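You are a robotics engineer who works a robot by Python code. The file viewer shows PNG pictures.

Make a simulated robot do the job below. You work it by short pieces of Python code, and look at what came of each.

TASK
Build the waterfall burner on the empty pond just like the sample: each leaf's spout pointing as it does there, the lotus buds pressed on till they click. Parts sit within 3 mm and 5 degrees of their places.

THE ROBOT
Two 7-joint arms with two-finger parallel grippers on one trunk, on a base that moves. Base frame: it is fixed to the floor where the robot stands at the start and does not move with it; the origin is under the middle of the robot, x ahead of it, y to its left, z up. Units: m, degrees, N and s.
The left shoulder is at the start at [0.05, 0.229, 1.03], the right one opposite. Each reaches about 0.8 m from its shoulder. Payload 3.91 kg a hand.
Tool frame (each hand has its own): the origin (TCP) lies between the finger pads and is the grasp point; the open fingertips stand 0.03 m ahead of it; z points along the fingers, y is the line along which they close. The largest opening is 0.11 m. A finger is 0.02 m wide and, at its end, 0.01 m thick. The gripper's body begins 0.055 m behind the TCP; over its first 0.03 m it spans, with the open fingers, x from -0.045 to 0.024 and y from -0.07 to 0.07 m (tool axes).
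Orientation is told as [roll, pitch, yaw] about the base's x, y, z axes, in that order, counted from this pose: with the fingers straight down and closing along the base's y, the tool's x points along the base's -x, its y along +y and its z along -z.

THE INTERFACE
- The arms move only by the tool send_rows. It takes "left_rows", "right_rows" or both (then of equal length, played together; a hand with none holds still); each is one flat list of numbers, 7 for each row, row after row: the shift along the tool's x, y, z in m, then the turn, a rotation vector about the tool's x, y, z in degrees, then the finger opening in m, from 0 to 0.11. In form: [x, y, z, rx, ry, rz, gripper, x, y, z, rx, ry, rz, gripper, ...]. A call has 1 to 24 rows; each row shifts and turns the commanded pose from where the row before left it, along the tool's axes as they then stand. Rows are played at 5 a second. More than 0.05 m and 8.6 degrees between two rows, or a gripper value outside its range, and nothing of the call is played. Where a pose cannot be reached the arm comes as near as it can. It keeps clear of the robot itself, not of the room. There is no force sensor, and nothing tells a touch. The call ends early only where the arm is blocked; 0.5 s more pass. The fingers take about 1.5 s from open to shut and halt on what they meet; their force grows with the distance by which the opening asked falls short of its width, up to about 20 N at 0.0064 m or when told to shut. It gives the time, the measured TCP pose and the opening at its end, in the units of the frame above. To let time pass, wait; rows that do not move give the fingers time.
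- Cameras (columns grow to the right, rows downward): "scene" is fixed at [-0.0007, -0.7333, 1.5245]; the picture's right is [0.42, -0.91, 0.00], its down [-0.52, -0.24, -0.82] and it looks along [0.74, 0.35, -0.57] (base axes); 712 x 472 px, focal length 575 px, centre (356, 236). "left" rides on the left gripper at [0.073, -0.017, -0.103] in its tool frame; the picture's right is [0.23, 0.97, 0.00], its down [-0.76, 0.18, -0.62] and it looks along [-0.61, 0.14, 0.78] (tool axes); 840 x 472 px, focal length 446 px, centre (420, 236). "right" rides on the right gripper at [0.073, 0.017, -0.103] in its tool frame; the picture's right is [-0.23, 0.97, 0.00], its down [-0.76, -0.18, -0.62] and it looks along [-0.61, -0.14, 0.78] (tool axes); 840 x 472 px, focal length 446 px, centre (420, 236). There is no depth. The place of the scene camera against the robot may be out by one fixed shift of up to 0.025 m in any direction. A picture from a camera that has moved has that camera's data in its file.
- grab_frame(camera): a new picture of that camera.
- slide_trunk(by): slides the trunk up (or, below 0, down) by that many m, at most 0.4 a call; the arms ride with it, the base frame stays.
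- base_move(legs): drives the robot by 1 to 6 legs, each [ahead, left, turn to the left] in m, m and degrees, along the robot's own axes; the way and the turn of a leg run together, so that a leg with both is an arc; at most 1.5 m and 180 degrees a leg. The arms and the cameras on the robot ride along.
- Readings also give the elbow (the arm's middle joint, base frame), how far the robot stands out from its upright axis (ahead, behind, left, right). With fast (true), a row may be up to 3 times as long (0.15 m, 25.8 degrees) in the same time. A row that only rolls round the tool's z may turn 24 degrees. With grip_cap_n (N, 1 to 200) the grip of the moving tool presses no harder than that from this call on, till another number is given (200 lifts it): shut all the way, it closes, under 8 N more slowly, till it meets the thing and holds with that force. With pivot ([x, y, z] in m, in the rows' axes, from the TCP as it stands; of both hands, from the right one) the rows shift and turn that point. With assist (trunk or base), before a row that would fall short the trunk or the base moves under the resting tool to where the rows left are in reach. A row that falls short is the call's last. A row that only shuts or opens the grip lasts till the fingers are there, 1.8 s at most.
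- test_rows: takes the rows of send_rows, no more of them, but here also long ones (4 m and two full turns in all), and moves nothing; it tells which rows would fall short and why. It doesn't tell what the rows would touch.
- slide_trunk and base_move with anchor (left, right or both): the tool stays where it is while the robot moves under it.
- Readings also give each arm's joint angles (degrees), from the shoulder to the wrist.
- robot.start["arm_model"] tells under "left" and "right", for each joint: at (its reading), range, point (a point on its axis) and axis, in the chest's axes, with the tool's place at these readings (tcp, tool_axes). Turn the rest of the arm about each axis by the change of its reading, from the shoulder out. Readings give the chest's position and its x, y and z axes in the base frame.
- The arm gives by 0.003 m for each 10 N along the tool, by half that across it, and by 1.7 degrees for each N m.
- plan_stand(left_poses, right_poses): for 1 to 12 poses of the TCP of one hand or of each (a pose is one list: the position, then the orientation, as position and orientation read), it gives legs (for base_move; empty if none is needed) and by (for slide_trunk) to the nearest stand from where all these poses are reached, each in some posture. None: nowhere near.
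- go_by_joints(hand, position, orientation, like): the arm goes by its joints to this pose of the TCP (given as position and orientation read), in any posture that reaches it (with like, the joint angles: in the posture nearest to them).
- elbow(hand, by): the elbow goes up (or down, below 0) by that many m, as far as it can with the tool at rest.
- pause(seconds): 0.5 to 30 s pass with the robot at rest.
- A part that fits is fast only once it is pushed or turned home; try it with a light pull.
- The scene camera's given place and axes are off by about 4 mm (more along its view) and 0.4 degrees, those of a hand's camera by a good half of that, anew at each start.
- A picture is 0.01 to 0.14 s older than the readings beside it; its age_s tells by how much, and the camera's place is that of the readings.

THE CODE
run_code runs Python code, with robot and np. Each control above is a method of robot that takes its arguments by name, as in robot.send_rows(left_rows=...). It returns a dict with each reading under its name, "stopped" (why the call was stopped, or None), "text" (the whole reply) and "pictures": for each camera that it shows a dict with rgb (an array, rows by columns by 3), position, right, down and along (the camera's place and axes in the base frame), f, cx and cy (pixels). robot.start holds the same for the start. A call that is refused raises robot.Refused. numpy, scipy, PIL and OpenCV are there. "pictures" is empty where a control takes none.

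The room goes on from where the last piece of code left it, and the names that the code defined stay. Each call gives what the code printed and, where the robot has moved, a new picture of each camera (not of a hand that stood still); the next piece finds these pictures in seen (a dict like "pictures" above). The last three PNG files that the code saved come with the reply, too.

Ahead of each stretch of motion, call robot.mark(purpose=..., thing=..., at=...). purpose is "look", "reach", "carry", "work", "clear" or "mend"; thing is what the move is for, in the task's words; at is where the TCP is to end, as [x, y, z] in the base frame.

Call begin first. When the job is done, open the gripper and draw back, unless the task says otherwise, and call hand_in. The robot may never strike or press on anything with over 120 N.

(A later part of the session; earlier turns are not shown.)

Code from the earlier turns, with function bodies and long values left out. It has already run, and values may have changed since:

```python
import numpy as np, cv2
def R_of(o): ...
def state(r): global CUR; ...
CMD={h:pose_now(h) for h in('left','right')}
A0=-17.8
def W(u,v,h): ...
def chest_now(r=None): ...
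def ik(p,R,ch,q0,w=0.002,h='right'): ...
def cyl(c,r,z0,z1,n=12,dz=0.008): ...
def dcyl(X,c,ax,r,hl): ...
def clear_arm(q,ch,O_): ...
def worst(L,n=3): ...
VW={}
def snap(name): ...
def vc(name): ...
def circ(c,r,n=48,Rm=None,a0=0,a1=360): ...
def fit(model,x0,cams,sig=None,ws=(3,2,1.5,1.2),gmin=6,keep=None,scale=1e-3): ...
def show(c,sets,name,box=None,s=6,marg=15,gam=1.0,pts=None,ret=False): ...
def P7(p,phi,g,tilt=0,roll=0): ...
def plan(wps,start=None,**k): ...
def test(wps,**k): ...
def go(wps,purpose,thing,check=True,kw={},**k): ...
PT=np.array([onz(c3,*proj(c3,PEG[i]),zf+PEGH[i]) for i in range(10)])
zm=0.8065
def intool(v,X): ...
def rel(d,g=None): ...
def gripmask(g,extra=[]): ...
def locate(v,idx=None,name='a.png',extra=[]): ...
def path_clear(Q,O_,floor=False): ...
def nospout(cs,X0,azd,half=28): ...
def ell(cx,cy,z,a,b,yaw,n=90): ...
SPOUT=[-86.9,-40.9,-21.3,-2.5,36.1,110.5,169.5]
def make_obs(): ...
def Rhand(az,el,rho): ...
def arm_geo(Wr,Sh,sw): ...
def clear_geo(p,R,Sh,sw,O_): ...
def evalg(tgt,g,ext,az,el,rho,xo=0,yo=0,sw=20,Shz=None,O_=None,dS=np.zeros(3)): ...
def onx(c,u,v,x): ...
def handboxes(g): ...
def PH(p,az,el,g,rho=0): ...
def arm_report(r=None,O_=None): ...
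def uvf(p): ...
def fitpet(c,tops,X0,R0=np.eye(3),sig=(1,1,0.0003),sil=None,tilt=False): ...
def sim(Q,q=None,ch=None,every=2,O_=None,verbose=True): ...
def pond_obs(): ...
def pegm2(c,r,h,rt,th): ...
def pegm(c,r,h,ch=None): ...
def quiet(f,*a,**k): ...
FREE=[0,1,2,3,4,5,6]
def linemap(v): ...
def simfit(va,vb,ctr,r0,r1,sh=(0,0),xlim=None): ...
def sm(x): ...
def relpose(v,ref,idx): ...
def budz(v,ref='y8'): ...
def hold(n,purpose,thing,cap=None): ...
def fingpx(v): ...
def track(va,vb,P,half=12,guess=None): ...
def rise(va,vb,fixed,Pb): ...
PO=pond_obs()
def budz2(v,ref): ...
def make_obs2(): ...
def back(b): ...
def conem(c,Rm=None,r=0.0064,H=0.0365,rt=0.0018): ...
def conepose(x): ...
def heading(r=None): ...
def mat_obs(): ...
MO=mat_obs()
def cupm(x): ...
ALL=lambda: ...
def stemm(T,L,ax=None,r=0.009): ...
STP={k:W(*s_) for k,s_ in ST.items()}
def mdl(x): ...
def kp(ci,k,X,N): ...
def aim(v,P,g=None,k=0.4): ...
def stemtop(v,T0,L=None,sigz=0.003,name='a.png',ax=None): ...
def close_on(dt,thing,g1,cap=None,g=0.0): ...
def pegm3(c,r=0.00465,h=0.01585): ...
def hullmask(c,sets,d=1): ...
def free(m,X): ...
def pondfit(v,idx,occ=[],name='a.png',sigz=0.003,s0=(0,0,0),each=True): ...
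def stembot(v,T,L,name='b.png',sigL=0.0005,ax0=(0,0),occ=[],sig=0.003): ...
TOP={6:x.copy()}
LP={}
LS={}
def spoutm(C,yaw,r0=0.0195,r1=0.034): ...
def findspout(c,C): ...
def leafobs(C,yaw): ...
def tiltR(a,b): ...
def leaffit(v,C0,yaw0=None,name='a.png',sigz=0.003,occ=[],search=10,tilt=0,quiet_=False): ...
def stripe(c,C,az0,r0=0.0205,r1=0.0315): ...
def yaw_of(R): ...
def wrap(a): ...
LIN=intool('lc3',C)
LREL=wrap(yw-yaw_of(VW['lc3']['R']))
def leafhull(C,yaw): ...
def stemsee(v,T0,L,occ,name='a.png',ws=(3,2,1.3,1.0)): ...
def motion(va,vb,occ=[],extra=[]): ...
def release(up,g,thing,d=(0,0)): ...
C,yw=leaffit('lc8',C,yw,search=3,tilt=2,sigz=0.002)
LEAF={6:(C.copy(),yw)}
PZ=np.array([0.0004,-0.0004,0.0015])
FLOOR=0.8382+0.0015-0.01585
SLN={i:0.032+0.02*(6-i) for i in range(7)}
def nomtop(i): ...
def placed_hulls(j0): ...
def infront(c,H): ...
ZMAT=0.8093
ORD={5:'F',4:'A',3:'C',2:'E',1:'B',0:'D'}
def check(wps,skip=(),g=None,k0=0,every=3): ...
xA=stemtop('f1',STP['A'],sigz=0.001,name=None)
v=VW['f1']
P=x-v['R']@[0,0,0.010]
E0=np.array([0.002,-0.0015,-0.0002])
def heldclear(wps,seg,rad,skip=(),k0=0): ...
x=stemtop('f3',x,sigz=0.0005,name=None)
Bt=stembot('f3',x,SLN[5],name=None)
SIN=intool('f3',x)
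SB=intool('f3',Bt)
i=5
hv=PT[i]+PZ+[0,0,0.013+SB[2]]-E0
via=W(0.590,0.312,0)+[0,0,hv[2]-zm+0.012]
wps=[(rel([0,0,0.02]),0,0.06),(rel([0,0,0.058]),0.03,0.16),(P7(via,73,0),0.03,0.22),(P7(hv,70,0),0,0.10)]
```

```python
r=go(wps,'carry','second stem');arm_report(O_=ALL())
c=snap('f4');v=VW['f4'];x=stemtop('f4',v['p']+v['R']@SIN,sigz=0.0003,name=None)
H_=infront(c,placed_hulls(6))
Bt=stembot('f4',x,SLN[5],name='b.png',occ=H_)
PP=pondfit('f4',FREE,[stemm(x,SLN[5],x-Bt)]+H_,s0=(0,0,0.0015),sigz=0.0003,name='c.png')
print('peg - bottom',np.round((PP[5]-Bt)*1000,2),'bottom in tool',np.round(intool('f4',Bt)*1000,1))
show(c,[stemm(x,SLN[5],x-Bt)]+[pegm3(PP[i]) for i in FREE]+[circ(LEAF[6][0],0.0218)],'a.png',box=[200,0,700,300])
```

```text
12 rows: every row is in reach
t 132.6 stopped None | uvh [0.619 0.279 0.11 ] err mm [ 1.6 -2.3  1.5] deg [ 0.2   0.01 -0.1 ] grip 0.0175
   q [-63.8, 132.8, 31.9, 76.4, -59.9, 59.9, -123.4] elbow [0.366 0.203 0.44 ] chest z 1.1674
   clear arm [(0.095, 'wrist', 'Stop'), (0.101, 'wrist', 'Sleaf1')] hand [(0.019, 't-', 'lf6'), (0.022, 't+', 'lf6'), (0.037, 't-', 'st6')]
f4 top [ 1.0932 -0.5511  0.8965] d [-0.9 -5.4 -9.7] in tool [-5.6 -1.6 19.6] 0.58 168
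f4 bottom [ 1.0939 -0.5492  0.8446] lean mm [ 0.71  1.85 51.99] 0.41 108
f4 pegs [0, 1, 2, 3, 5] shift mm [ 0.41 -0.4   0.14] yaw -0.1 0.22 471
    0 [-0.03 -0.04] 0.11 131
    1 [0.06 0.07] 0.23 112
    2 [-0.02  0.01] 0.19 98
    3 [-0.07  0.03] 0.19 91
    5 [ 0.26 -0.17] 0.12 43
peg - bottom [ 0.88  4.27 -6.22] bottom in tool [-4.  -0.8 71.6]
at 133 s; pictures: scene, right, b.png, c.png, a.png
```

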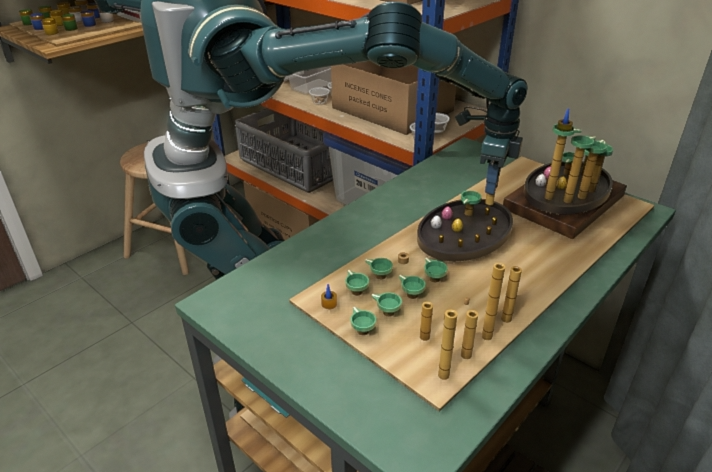

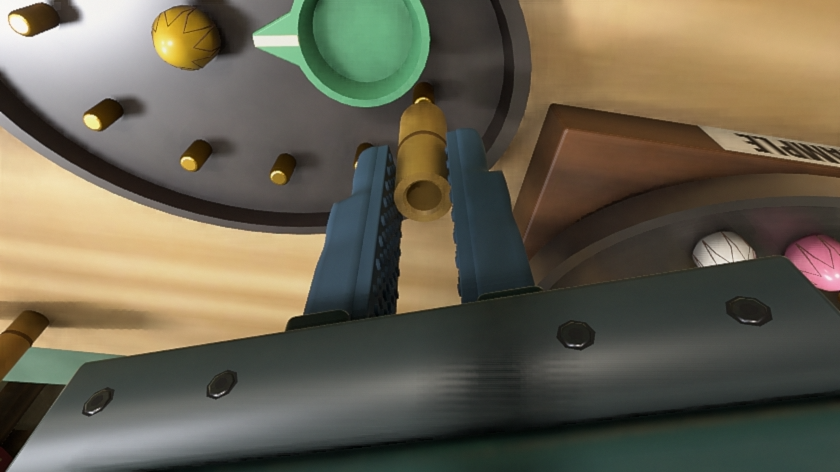

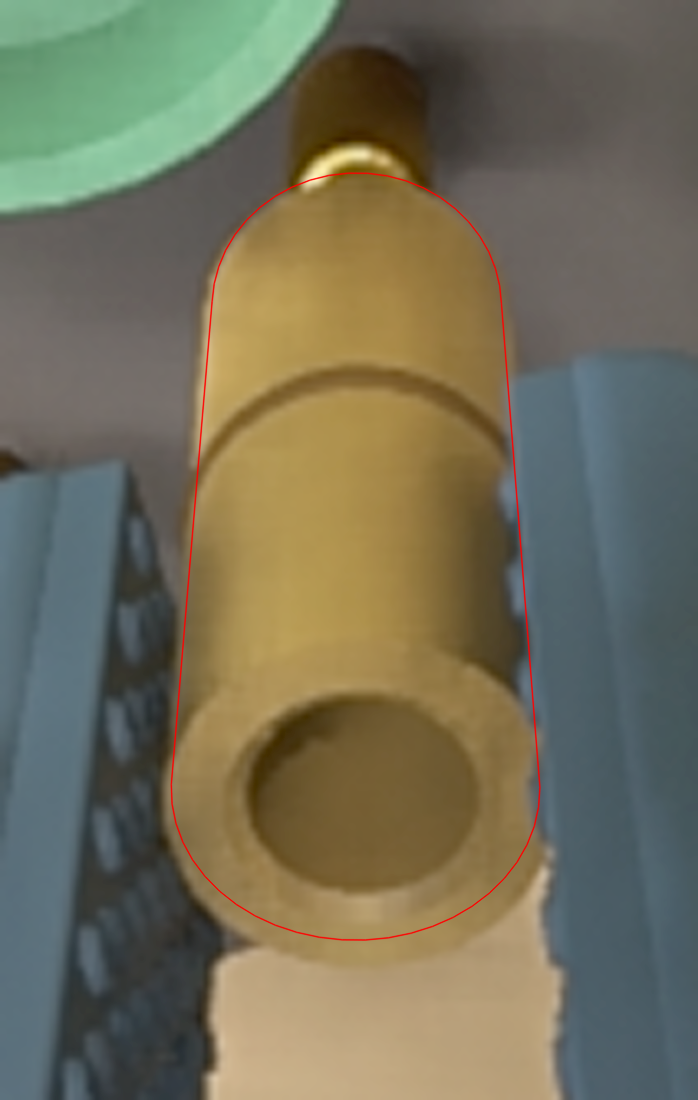

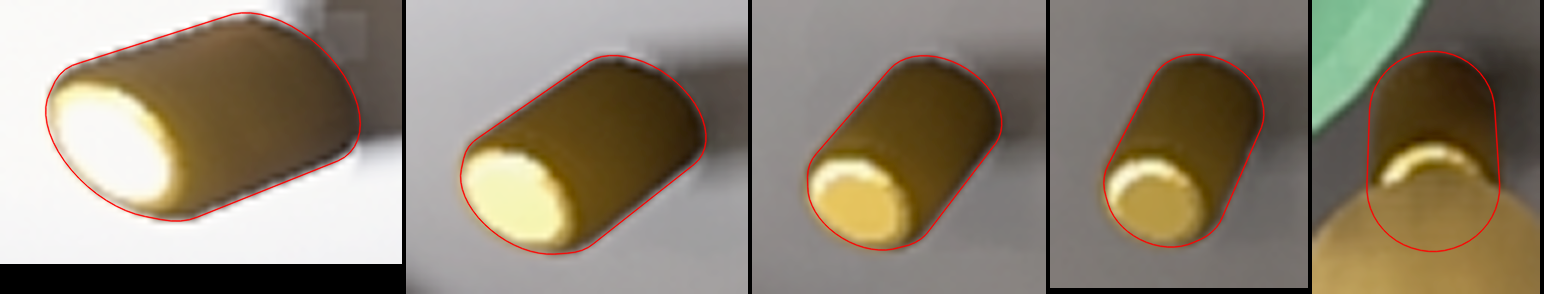

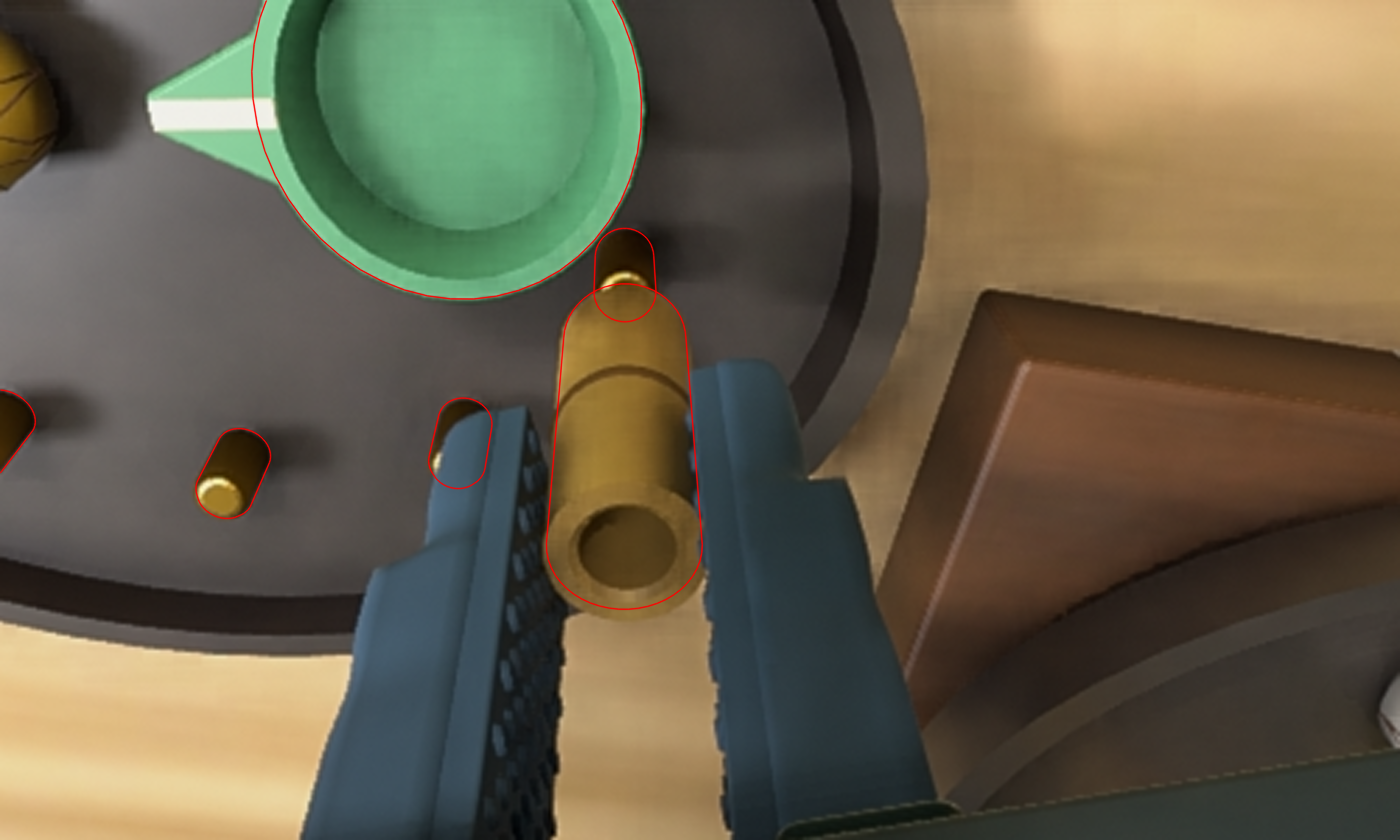

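```python
def stemtop2(v,T0,sigz=0.0003,name=None,ws=(2,1.3,1.0)):
    c=vc(v);gm=cv2.dilate(gripmask(VW[v]['grip']),np.ones((3,3),np.uint8))
    mdl=lambda x:[circ(x[:3]-[0,0,0.001],0.00525),circ(x[:3],0.009)]
    x,e,n=fit(mdl,T0,c,sig=[.003,.003,sigz],keep=lambda ci,k,X,N:free(gm,X)&((N[:,1]>-0.3)if k==0 else True),ws=ws,gmin=7)
    if name:show(c,mdl(x),name,marg=25,s=8)
    print(v,'top',np.round(x,4),'in tool',np.round(intool(v,x)*1000,2),round(e,2),n);return x
for nm in('f2','f3','f4'):x=stemtop2(nm,VW[nm]['p']+VW[nm]['R']@[0.0001,0,0.0097],name='a.png')
SIN=intool('f4',x)
Bt=stembot('f4',x,SLN[5],name='b.png',occ=H_,sigL=0.0001)
for z0 in(0.0002,0.0015):
    PP=pondfit('f4',[5],[stemm(x,SLN[5],x-Bt)]+H_,s0=(0,0,z0),sigz=0.00001,each=False)
    print('peg - bottom',np.round((PP[5]-Bt)*1000,2),'bottom in tool',np.round(intool('f4',Bt)*1000,1))
Cl,yl=leaffit('f4',LEAF[6][0],LEAF[6][1],name=None,search=3,occ=[stemm(x,SLN[5])])
```

```text
f2 top [ 0.8055 -0.5819  0.8602] in tool [-0.36  0.24 10.22] 0.18 204
f3 top [ 0.8051 -0.5817  0.8601] in tool [-0.41 -0.15 10.25] 0.22 124
f4 top [ 1.0945 -0.5456  0.9064] in tool [-0.14 -0.1   9.76] 0.21 112
f4 bottom [ 1.0945 -0.5458  0.8544] lean mm [-1.0e-02 -1.7e-01  5.2e+01] 0.26 109
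f4 pegs [5] shift mm [ 0.67 -0.72  0.2 ] yaw 0.0 0.15 44
peg - bottom [  0.54   0.62 -15.97] bottom in tool [-0.5 -0.1 61.8]
f4 pegs [5] shift mm [ 0.75 -0.28  1.5 ] yaw 0.0 0.14 43
peg - bottom [  0.63   1.06 -14.67] bottom in tool [-0.5 -0.1 61.8]
f4 leaf [ 1.0816 -0.5073  0.8702] d [0.2 0.4 1.2] tilt [ 0. -0.] | spout yaw 169.4 169.5 sd 175.85 az 172.8 | 0.13 689 in tool [ 38.4 -11.6  46.1]
at 133 s; pictures: a.png, b.png
```

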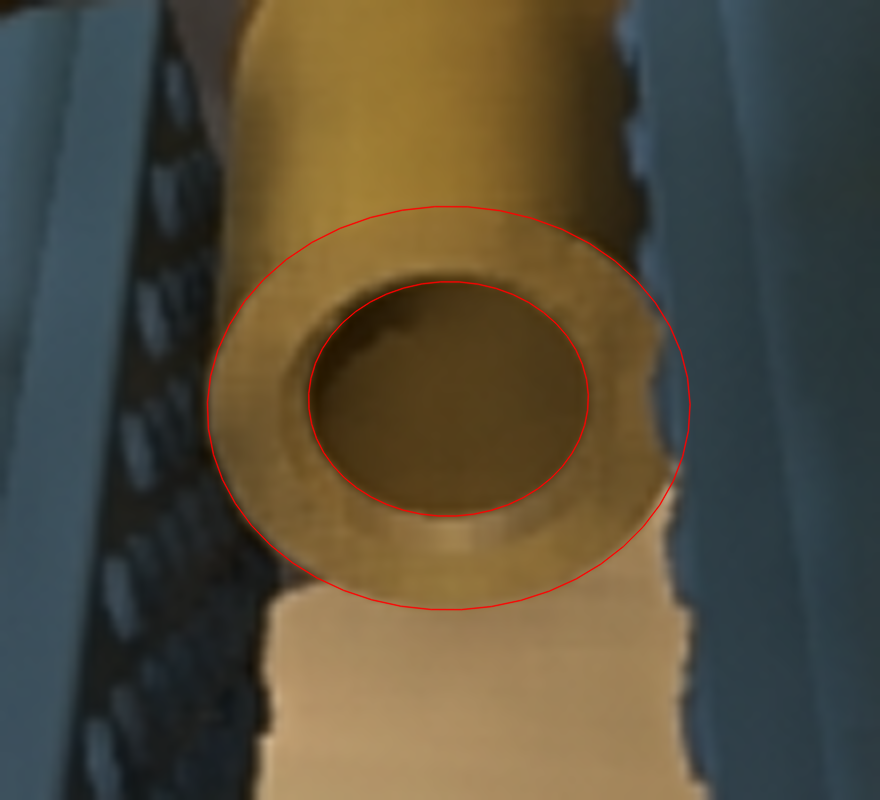

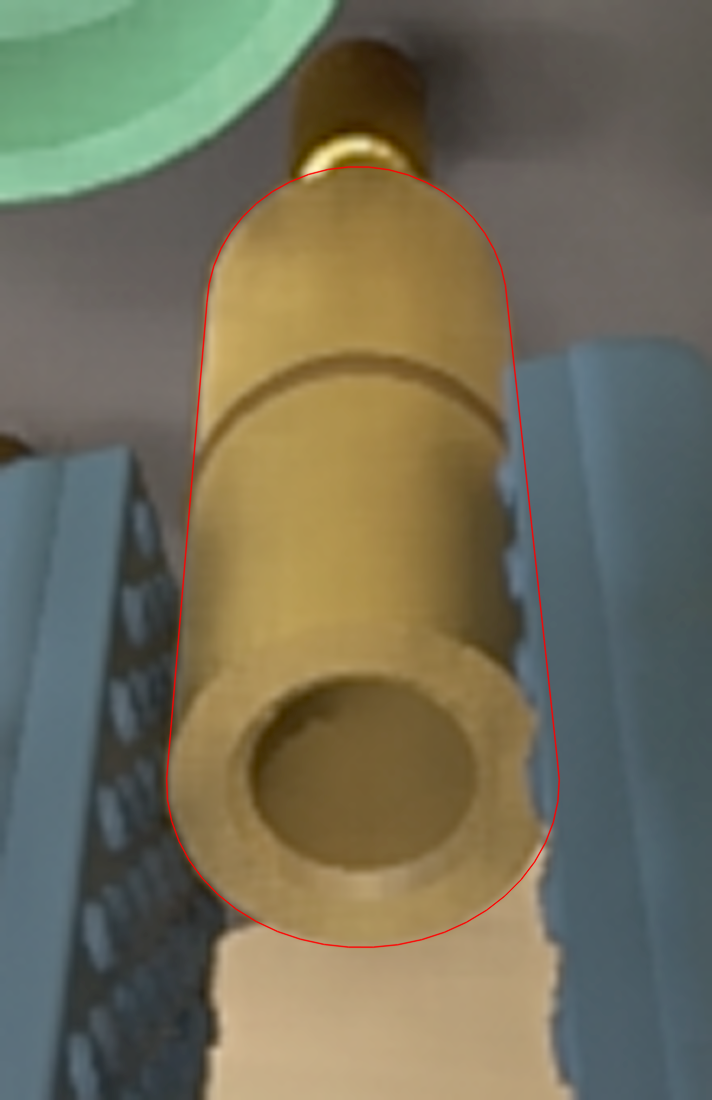

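```python
def lower(vn,dxy,dz_pre,dz_all,thing,k=0.25,dyaw=0,v1=0.05,v2=0.03):
    v=VW[vn];q1=aim(vn,v['p']+[dxy[0],dxy[1],dz_pre],k=k);q1[5]+=dyaw;q2=q1.copy();q2[2]+=dz_all-dz_pre+0.003;q3=q2.copy();q3[2]-=0.003
    return go([(q1,0.002,v1),(q2,0,v2),(q3,0,0.012)],'carry',thing)
r=lower('f4',(0.0006,0.0009),-0.011,0.8753-x[2]-0.0015,'second stem')
c=snap('f5');v=VW['f5'];x=stemtop2('f5',v['p']+v['R']@SIN)
H_=infront(c,placed_hulls(6))
PP=pondfit('f5',FREE[:-1],[stemm(x,SLN[5])]+H_,s0=(0,0,0.0015),sigz=0.003,each=False)
Cl,yl=leaffit('f5',LEAF[6][0],LEAF[6][1],name=None,search=3,occ=[stemm(x,SLN[5])])
print('top - peg',np.round((x-PP[5])*1000,2),'top - prev leaf rim',np.round((x[2]-Cl[2])*1000,2))
```

```text
6 rows: every row is in reach
t 134.3 stopped None | uvh [0.62  0.278 0.079] err mm [ 1.6 -2.4  2.9] deg [-0.01  0.2  -0.2 ] grip 0.0175
   q [-66.5, 136.6, 26.7, 74.9, -55.0, 53.6, -125.2] elbow [0.39  0.197 0.437] chest z 1.1688
f5 top [ 1.0953 -0.5452  0.875 ] in tool [-0.3  -0.09  9.72] 0.11 136
f5 pegs [1, 2, 3] shift mm [-0.47 -0.95 -0.84] yaw -0.2 0.15 355
f5 leaf [ 1.081  -0.5077  0.8694] d [-0.4  0.   0.4] tilt [-0. -0.] | spout yaw 169.5 169.5 sd 191.01 az 172.7 | 0.16 882 in tool [ 37.7 -13.   15.4]
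top - peg [ 1.3   0.57 37.61] top - prev leaf rim 5.59
at 134 s; pictures: scene, right
```

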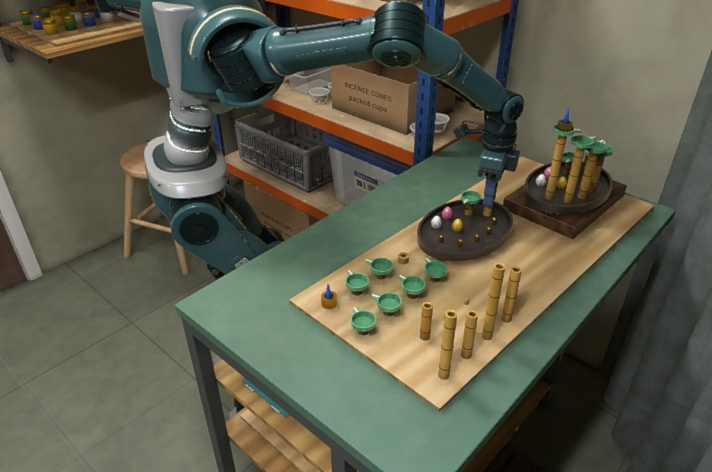

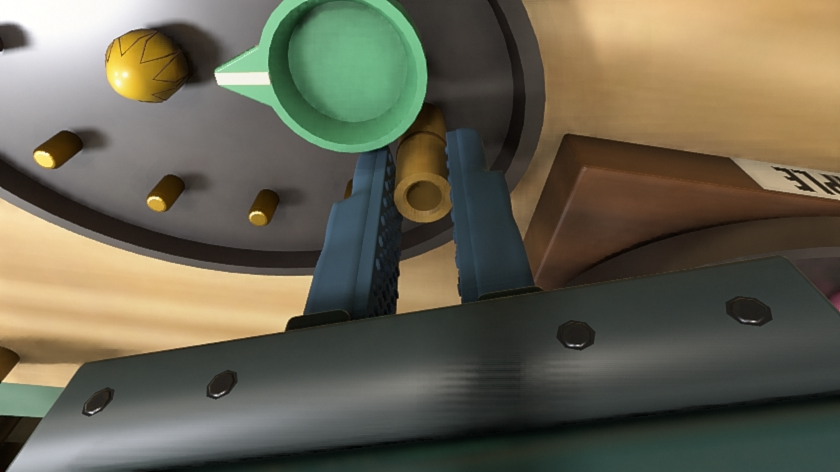

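```python
r=release(0.001,0.026,'second stem')
c=snap('f6');x=stemtop2('f6',x,sigz=0.001,name='b.png');Cl,yl=leaffit('f6',LEAF[6][0],LEAF[6][1],name=None,search=3,occ=[stemm(x,SLN[5])])
print('top - prev leaf',np.round((x-Cl)*1000,2),'nominal',np.round((PT[5]-PT[6])*1000,2))
TOP[5]=x.copy();FREE.remove(5);PO['st5']=cyl(x,0.0092,FLOOR,x[2],16,0.004)
def upd_pegs():
    if FREE:PO['pegs']=np.vstack([cyl(PT[i]+PZ,0.0046,PT[i][2]-0.01,PT[i][2]+0.0015,8) for i in FREE])
    else:PO.pop('pegs',None)
upd_pegs()
k='b';ph=(A0-LS[k]-180)%360;hv=LP[k]+[0,0,0.048]-E0
wps=[(rel([0,0,0.026]),0,0.10),(rel([0,0,0.045]),0.018,0.16),(P7(hv+[0.03,-0.01,0.022],ph,0.054),0.03,0.22),(P7(hv,ph,0.054),0,0.12)]
check(wps,k0=2);test(wps)
```

```text
t 135.0 stopped None | uvh [0.621 0.276 0.078] err mm [ 3.9 -1.1  0.8] deg [ 0.21 -0.29 -0.3 ] grip 0.0263
   q [-66.6, 136.4, 27.0, 75.0, -54.9, 53.4, -125.4] elbow [0.386 0.198 0.433] chest z 1.1685
f6 top [ 1.0951 -0.5447  0.8753] in tool [-0.66 -1.84  8.62] 0.1 205
f6 leaf [ 1.0814 -0.5072  0.8697] d [0.  0.5 0.7] tilt [-0. -0.] | spout yaw 169.3 169.4 sd 193.42 az 172.9 | 0.16 893 in tool [ 37.3 -14.3  14.3]
top - prev leaf [ 13.69 -37.49   5.58] nominal [ 13.93 -37.63   0.08]
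11 rows; hand [(0.015, 't+', 'st5'), (0.018, 't+', 'Lb'), (0.019, 't-', 'La')] arm [(0.11, 'wrist', 'Stop')] 
   joints min [ -59.  116.  -55.   81.  -74.   30. -127.    0.] max [   1.  134.   24.  122.  -57.   56. -115.    0.]
11 rows: every row is in reach
at 135 s; pictures: scene, right, b.png
```

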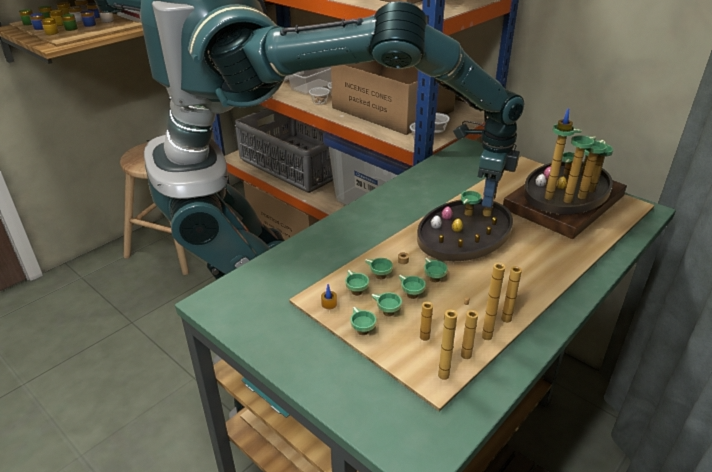

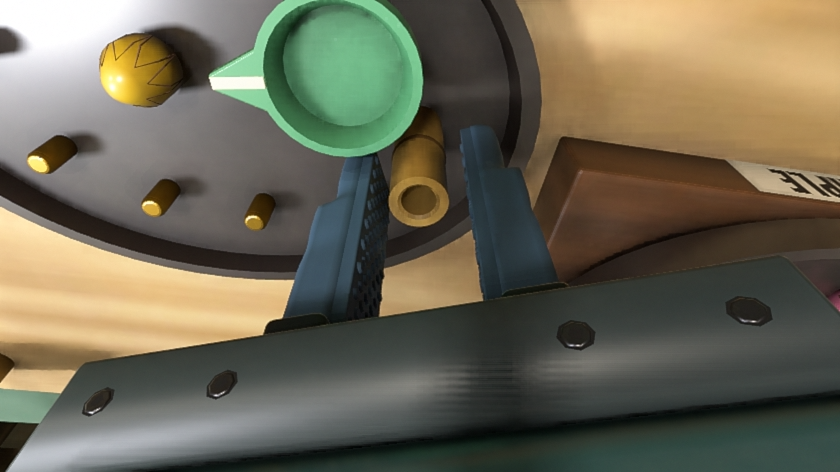

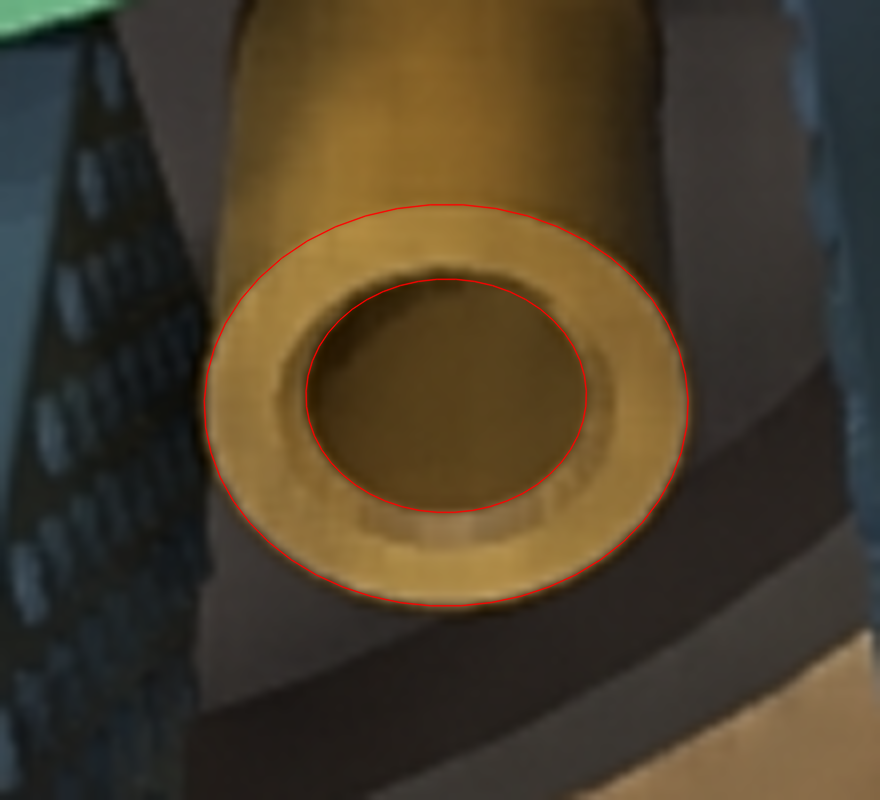

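```python
r=go(wps,'reach','leaf')
c=snap('lb1');LP[k],LS[k]=leaffit('lb1',LP[k],LS[k],sigz=0.001)
for kk in 'fga':
    try:
        Ck,yk=leaffit('lb1',LP[kk],LS[kk],sigz=0.001,name=None)
    except Exception as e:print(kk,e)
```

```text
11 rows: every row is in reach
t 138.0 stopped None | uvh [0.311 0.234 0.081] err mm [1.9 0.6 1.3] deg [ 0.28 -0.41  0.17] grip 0.0539
   q [5.7, 123.2, -56.6, 121.3, -75.5, 33.8, -126.5] elbow [0.156 0.157 0.518] chest z 1.1683
lb1 leaf [ 0.8149 -0.4086  0.8376] d [ 0.2  2.  -0.6] tilt [-0. -0.] | spout yaw 87.4 87.4 sd 188.34 az 254.8 | 0.16 775 in tool [-0.9 -0.5 49.1]
lb1 leaf [ 0.788  -0.4834  0.8375] d [ 1.7  0.4 -1. ] tilt [-0. -0.] | spout yaw 70.5 70.5 sd 171.9 az 271.7 | 0.17 335 in tool [-76.8 -24.1  48.6]
lb1 leaf [ 0.8496 -0.5049  0.8385] d [ 0.8  0.  -0. ] tilt [ 0. -0.] | spout yaw 52.3 52.2 sd 1.15 az 289.9 | 0.09 73 in tool [-95.6  38.4  47.9]
lb1 leaf [ 0.7532 -0.3864  0.8372] d [ 2.5 -1.2 -1.3] tilt [-0. -0.] | spout yaw 53.7 53.8 sd 74.75 az 288.5 | 0.12 802 in tool [ 18.6 -63.   49.2]
at 138 s; pictures: scene, right, a.png
```

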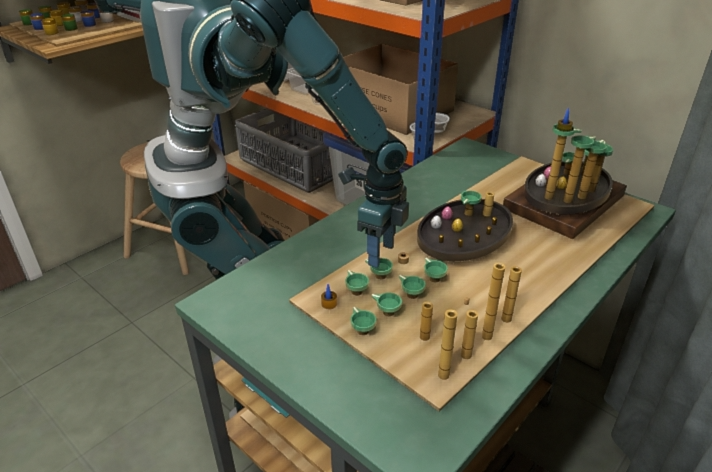

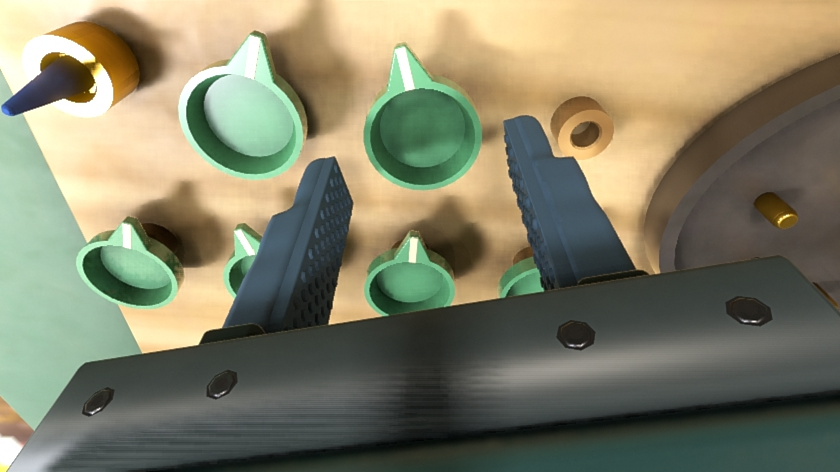

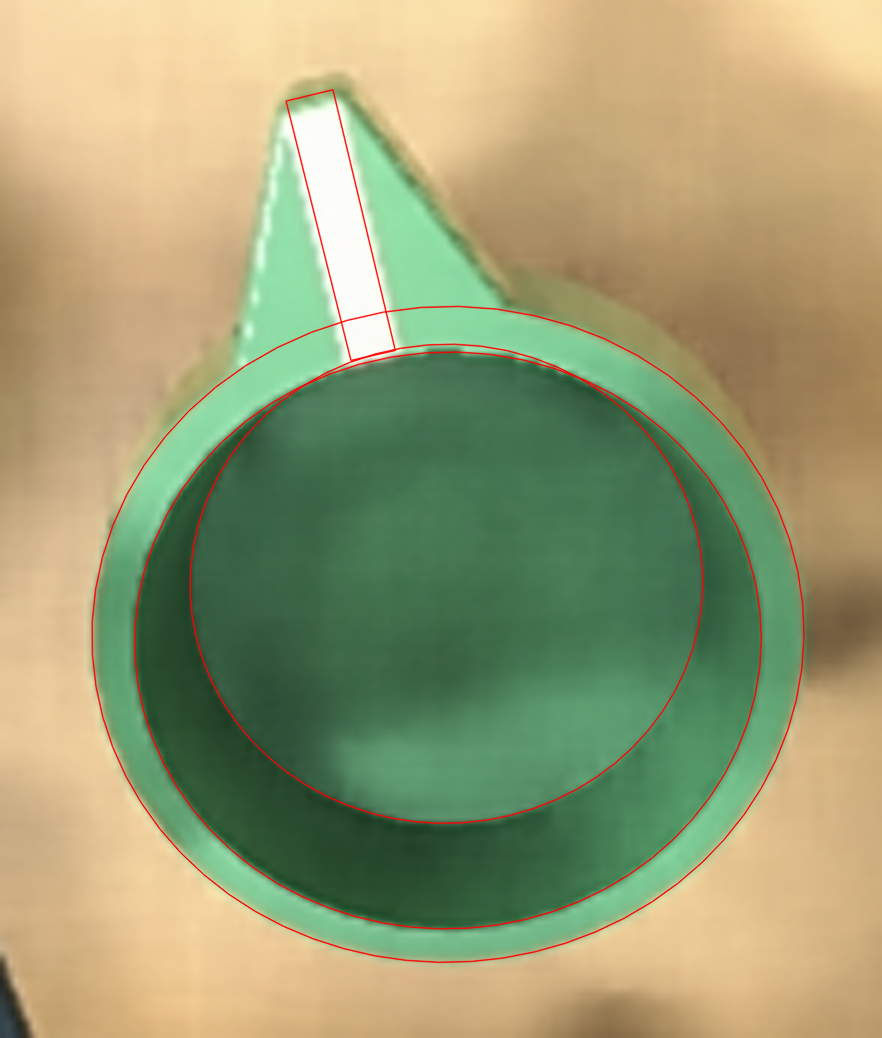

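```python
for kk in 'adf':
    LP[kk],LS[kk]=leaffit('lb1',LP[kk],LS[kk],sigz=0.001,name=None);MO['L'+kk]=leafobs(LP[kk],LS[kk])
def take_leaf(k,vn,g=0.054):
    global LIN,LREL,C,yw
    v=VW[vn];P=LP[k]-v['R']@[0,0,0.020];q=aim(vn,P,g,k=0.3);qa=q.copy();qa[:3]=P
    cl=path_clear([qa],{n_:v_ for n_,v_ in ALL().items() if n_!='L'+k});print(cl);assert cl[0][0]>0.003
    go([(q,0,0.07)],'reach','leaf')
    n2='l%s2'%k;snap(n2);C,yw=leaffit(n2,LP[k],LS[k],name=None,search=4,sigz=0.001);t=intool(n2,C)
    assert abs(t[0])<0.003 and abs(t[1])<0.003 and 0.017<t[2]<0.0225,t
    dt=[t[0],t[1],0] if np.hypot(t[0],t[1])>0.0008 else [0,0,0]
    close_on(dt,'leaf',0.050)
    n3='l%s3'%k;snap(n3);C,yw=leaffit(n3,C,yw,search=3,tilt=2,sigz=0.001)
    LIN=intool(n3,C);LREL=wrap(yw-yaw_of(VW[n3]['R']));print('in hand',np.round(LIN*1000,1),'spout rel',round(LREL,2));del MO['L'+k]
take_leaf('b','lb1')
```

```text
lb1 leaf [ 0.7532 -0.3864  0.8372] d [ 2.5 -1.2 -1.3] tilt [-0. -0.] | spout yaw 53.7 53.8 sd 74.75 az 288.5 | 0.12 802 in tool [ 18.6 -63.   49.2]
lb1 leaf [ 0.6645 -0.4392  0.8366] d [ 2.6  0.4 -1.9] tilt [-0. -0.] | spout yaw 53.6 53.6 sd 129.84 az 288.6 | 0.13 545 in tool [ -37.9 -149.4   48.9]
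lb1 leaf [ 0.788  -0.4834  0.8375] d [ 1.7  0.4 -1. ] tilt [-0. -0.] | spout yaw 70.5 70.5 sd 171.9 az 271.7 | 0.17 335 in tool [-76.8 -24.1  48.6]
[(0.005, 't-', 'La'), (0.017, 'f-', 'La'), (0.036, 't-', 'Lf')]
3 rows: every row is in reach
t 139.1 stopped None | uvh [0.312 0.235 0.053] err mm [ 2.9 -1.   1.7] deg [ 0.28 -0.41  0.17] grip 0.0539
   q [2.0, 118.7, -55.7, 119.2, -80.9, 31.9, -122.4] elbow [0.162 0.174 0.496] chest z 1.1683
lb2 leaf [ 0.8149 -0.4092  0.8374] d [ 0.1 -0.6 -0.2] tilt [-0. -0.] | spout yaw 87.5 87.5 sd 202.73 az 254.7 | 0.19 867 in tool [ 0.5 -0.9 21.5]
t 140.1 stopped None | uvh [0.309 0.235 0.052] err mm [ 1.1 -1.   1.4] deg [ 0.3  -0.11  0.07] grip 0.0432
   q [2.1, 118.9, -56.1, 119.3, -80.9, 31.6, -122.6] elbow [0.162 0.17  0.498] chest z 1.1683
lb3 leaf [ 0.8139 -0.4093  0.8371] d [-1.  -0.1 -0.3] tilt [-0.3 -0.3] | spout yaw 87.2 87.3 sd 187.14 az 255.0 | 0.17 722 in tool [-0.1 -0.  21.8]
in hand [-0.1 -0.  21.8] spout rel 179.69
at 140 s; pictures: scene, right, a.png
```

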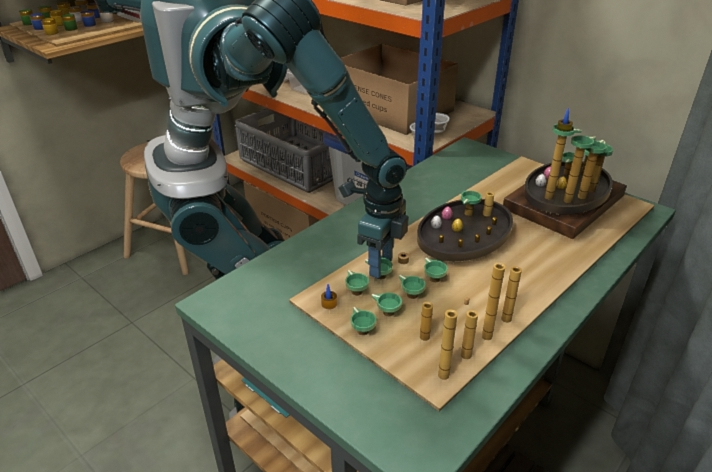

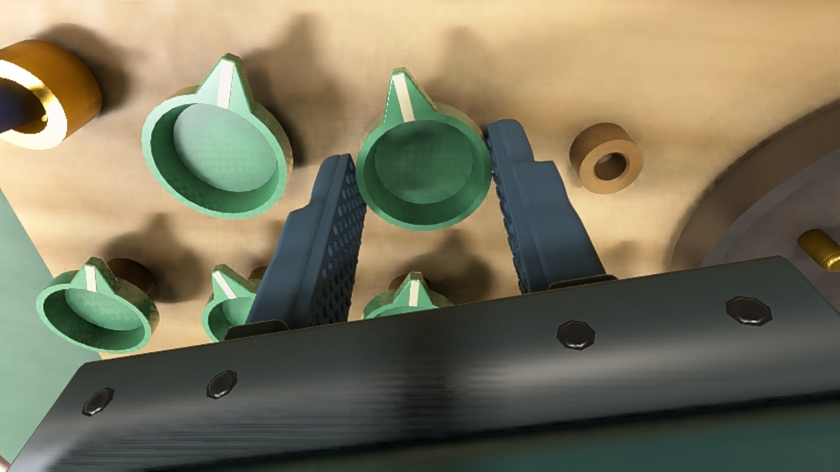

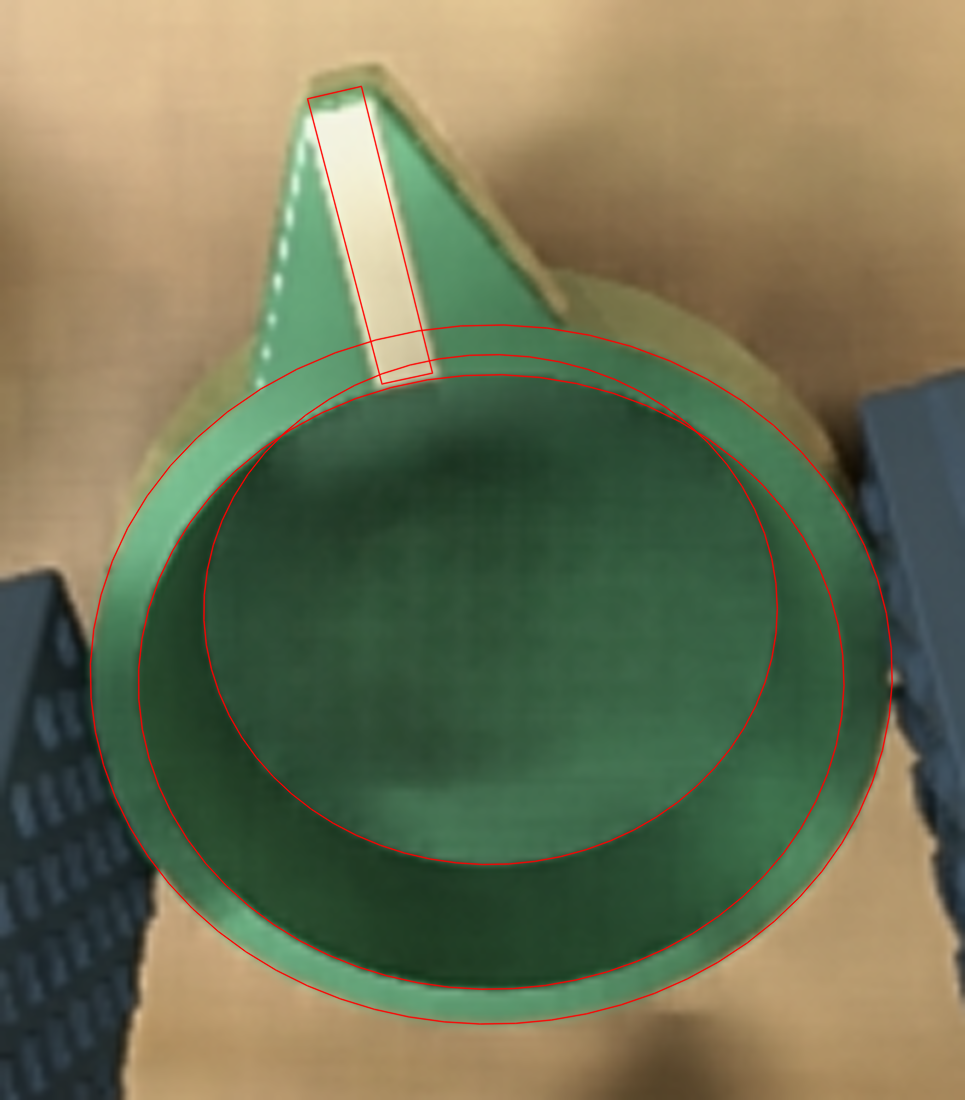

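```python
def leaf_over(i,via=None,hz=0.036):
    global C,yw,wps
    ph=A0-(SPOUT[i]-LREL);ph=(ph-20)%360+20;print('phi',round(ph,1))
    hv=TOP[i]+[0,0,hz+LIN[2]]-E0;p0=CMD['right'][:3]
    top=hv[2]+0.012
    up=min(top-p0[2],0.085)
    wps=[(rel([0,0,0.016]),0,0.06),(rel([0,0,up]),0.045,0.18)]+([] if via is None else via)+[(P7(hv+[0,0,0.012],ph,0),0.011,0.22),(P7(hv,ph,0),0,0.07)]
    a=check(wps,g=0.044,k0=2)
    b=heldclear(wps,[LIN,LIN+[0,0,0.012]],0.034,k0=4);b2=heldclear(wps,[LIN,LIN+[0,0,0.025]],0.005,k0=3)
    return min(a,b,b2)
def leaf_look(i,vn):
    global C,yw
    c=snap(vn);v=VW[vn];C,yw=leaffit(vn,v['p']+v['R']@LIN,yaw_of(v['R'])+LREL,search=0,tilt=2,sigz=0.0005,name=None);ims=[leaffit.img]
    occ=[cyl(C,0.022,C[2]-0.010,C[2],32,0.01),spoutm(C,yw,0.018,0.035)];a=np.radians(yw);e=np.array([np.cos(a),np.sin(a),0]);t=np.array([-e[1],e[0],0])
    occ[1]=np.array([C+0.018*e+0.01*t,C+0.018*e-0.01*t,C+0.035*e+0.002*t,C+0.035*e-0.002*t,C+0.035*e-[0,0,0.003],C+0.02*e-[0,0,0.009]])
    est={}
    if i<6:
        Cl,yl=leaffit(vn,LEAF[i+1][0],LEAF[i+1][1],name=None,search=4,sigz=0.001,occ=occ);ims.append(leaffit.img)
        est['prev leaf']=TOP[i]+Cl-LEAF[i+1][0]
    H_=infront(c,placed_hulls(i+1))
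    if FREE:
        try:
            PP=pondfit(vn,FREE,occ+H_+[stemm(TOP[i],SLN[i])],s0=(0,0,0.001),sigz=0.0005,each=False);est['pegs']=np.r_[PP[i][:2],TOP[i][2]]
        except Exception as e:print('no pegs',e)
    est['reading']=TOP[i]
    for n_,T in est.items():print('   stem top - leaf by',n_,np.round((T-C)*1000,2))
    print('   spout err',round(wrap(yw-SPOUT[i]),2))
    show(c,[circ(C,0.0218),stemm(TOP[i],SLN[i])]+([circ(Cl,0.0218)] if i<6 else []),'a.png',box=[250,0,600,270],s=4)
    return est
if leaf_over(5)>0.006:
    r=go(wps,'carry','leaf');est=leaf_look(5,'lb4')
```

```text
phi 51.4
12 rows; hand [(0.027, 't-', 'La'), (0.03, 't+', 'st5'), (0.031, 't-', 'st5')] arm [(0.106, 'wrist', 'Stop')] 
   joints min [ -58.  118.  -58.   78.  -75.   34. -144.    0.] max [  11.  136.   23.  123.  -53.   58. -126.    0.]
   held [(0.024, 'st5'), (0.03, 'lf6'), (0.044, 'st6'), (0.06, 'pegs')]
   held [(0.012, 'st5'), (0.021, 'lf6'), (0.041, 'st6'), (0.049, 'Lf')]
12 rows: every row is in reach
t 142.9 stopped None | uvh [0.621 0.278 0.126] err mm [ 2.8 -2.2 -1.3] deg [ 0.22 -0.02 -0.11] grip 0.0432
   q [-59.2, 135.4, 26.2, 77.1, -54.7, 59.1, -143.9] elbow [0.368 0.193 0.463] chest z 1.1655
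lb4 leaf [ 1.0954 -0.5446  0.9106] d [-0.   0.2  0.3] tilt [-0.2 -0.3] | spout yaw 110.4 110.4 sd 219.74 az 231.8 | 0.16 670 in tool [ 0.   0.  21.5]
lb4 leaf [ 1.0815 -0.5071  0.8697] d [0.1 0.6 0.7] tilt [ 0. -0.] | spout yaw 181.0 181.1 sd 96.12 az 161.2 | 0.14 474 in tool [39.9  0.1 62.5]
lb4 pegs [2, 3, 4] shift mm [ 0.71 -0.33 -0.44] yaw 0.05 0.35 275
   stem top - leaf by prev leaf [ -0.25   0.52 -34.58]
   stem top - leaf by pegs [ -0.34  -0.11 -35.27]
   stem top - leaf by reading [ -0.33  -0.09 -35.27]
   spout err -0.12
at 143 s; pictures: scene, right, a.png
```

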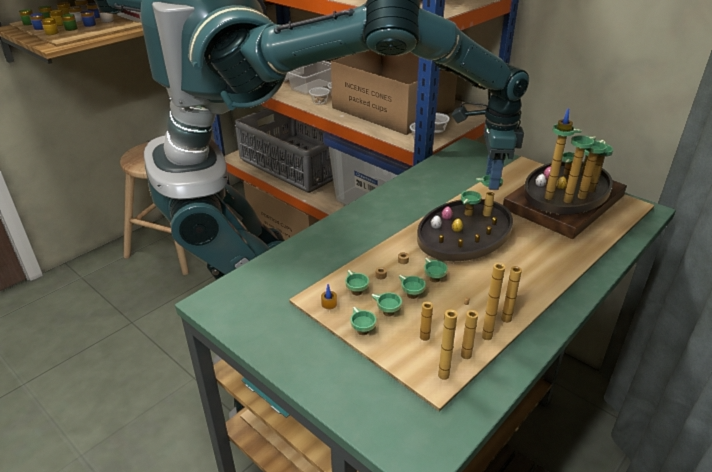

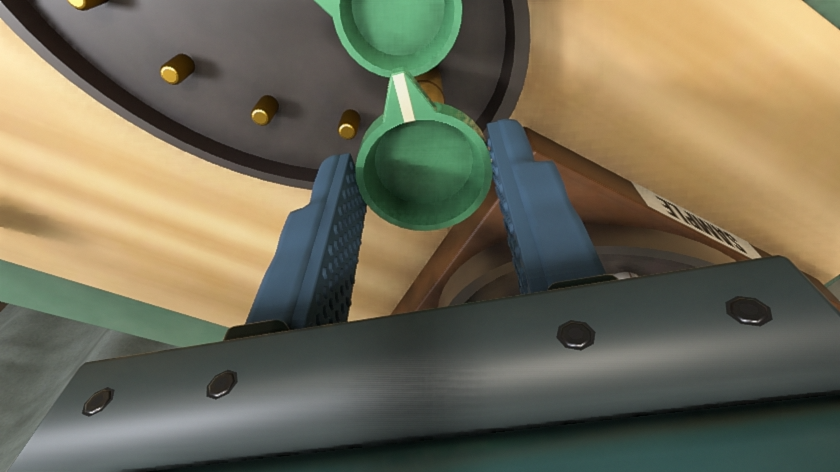

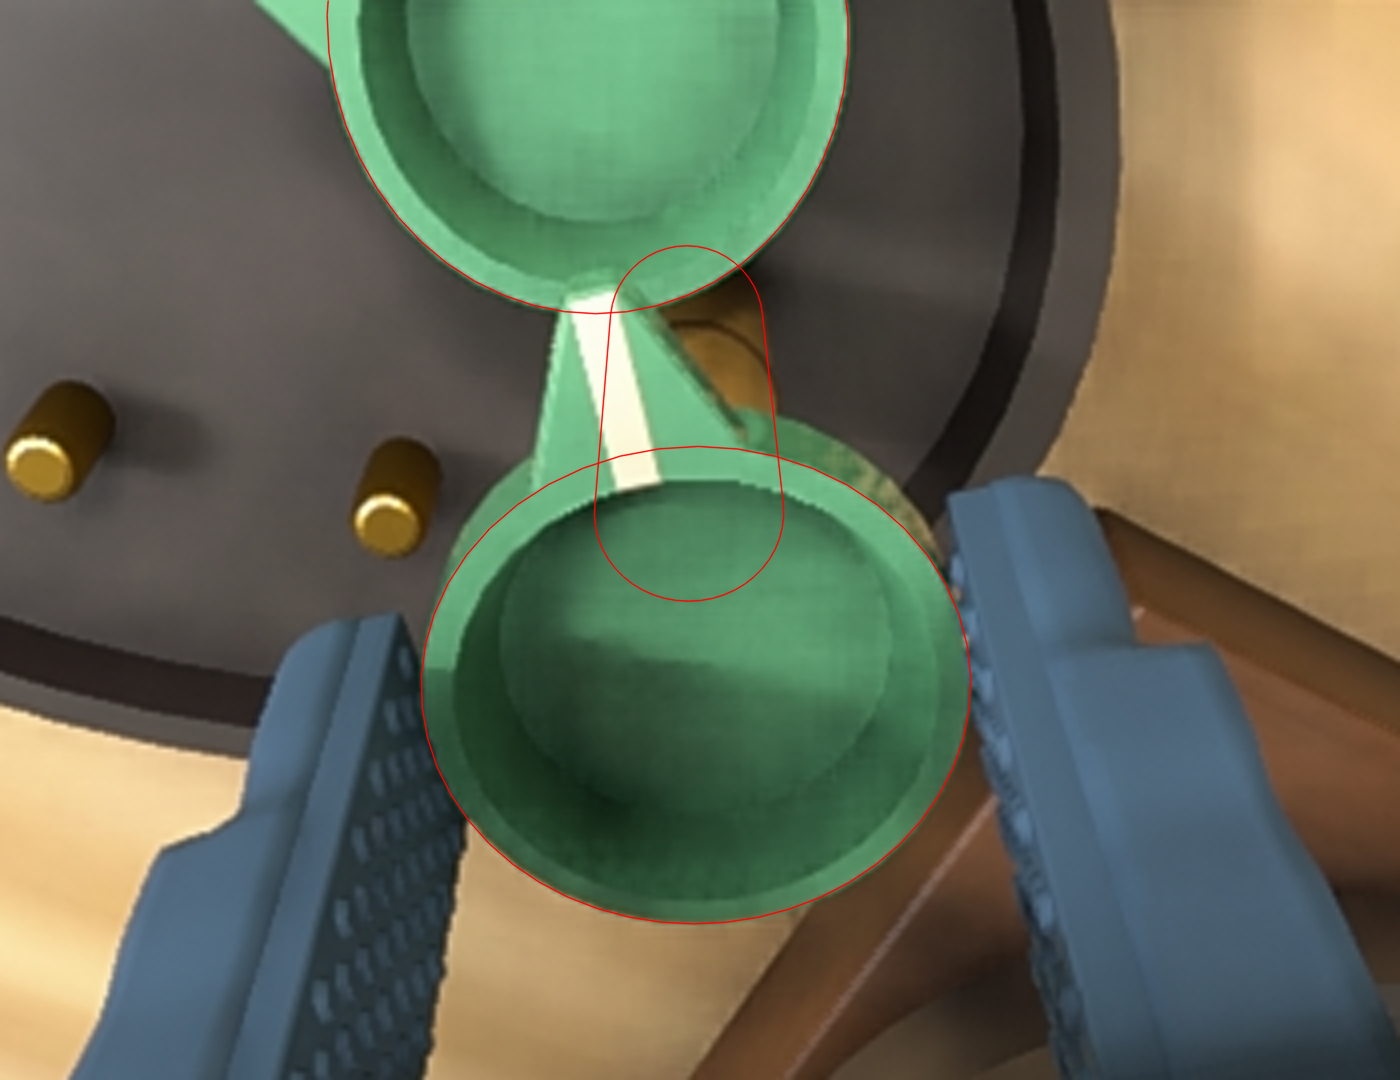

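```python
LEAF[6]=(Cl.copy(),169.3)
def seat_leaf(i,vn,T,vn2,press=0.002):
    global C,yw
    d=T-C;r=lower(vn,d[:2],d[2]+0.028,d[2]+0.014-press,'leaf',dyaw=-wrap(yw-SPOUT[i]),v1=0.04)
    c=snap(vn2);v=VW[vn2];C,yw=leaffit(vn2,v['p']+v['R']@LIN,yaw_of(v['R'])+LREL,search=0,tilt=2,sigz=0.001,name=None)
    Cl,yl=leaffit(vn2,LEAF[i+1][0],LEAF[i+1][1],name=None,search=4,sigz=0.001,occ=[leafobs(C,yw)[:-6],spoutm(C,yw)+0])
    print('   leaf - prev leaf',np.round((C-Cl)*1000,2),'nominal',np.round((PT[i]-PT[i+1])[:2]*1000,2),'20 | leaf - stem top',np.round((C-TOP[i])*1000,2),'spout err',round(wrap(yw-SPOUT[i]),2))
seat_leaf(5,'lb4',est['pegs'],'lb5')
```

```text
5 rows: every row is in reach
t 144.2 stopped None | uvh [0.62  0.278 0.105] err mm [ 2.3 -1.9  2.1] deg [ 0.19  0.07 -0.03] grip 0.0432
   q [-62.2, 135.8, 26.3, 76.3, -54.9, 56.6, -144.1] elbow [0.376 0.197 0.451] chest z 1.1656
lb5 leaf [ 1.0952 -0.5455  0.89  ] d [0.  0.1 0.2] tilt [0.4 0.1] | spout yaw 110.7 110.7 sd 212.19 az 231.5 | 0.18 650 in tool [-0.  -0.  21.5]
lb5 leaf [ 1.0813 -0.5076  0.8703] d [-0.2 -0.4  0.5] tilt [ 0. -0.] | spout yaw 172.7 173.1 sd 120.65 az 169.5 | 0.16 588 in tool [40.3  0.5 41.3]
   leaf - prev leaf [ 13.92 -37.84  19.71] nominal [ 13.93 -37.63] 20 | leaf - stem top [ 0.08 -0.79 14.66] spout err 0.2
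at 144 s; pictures: scene, right
```

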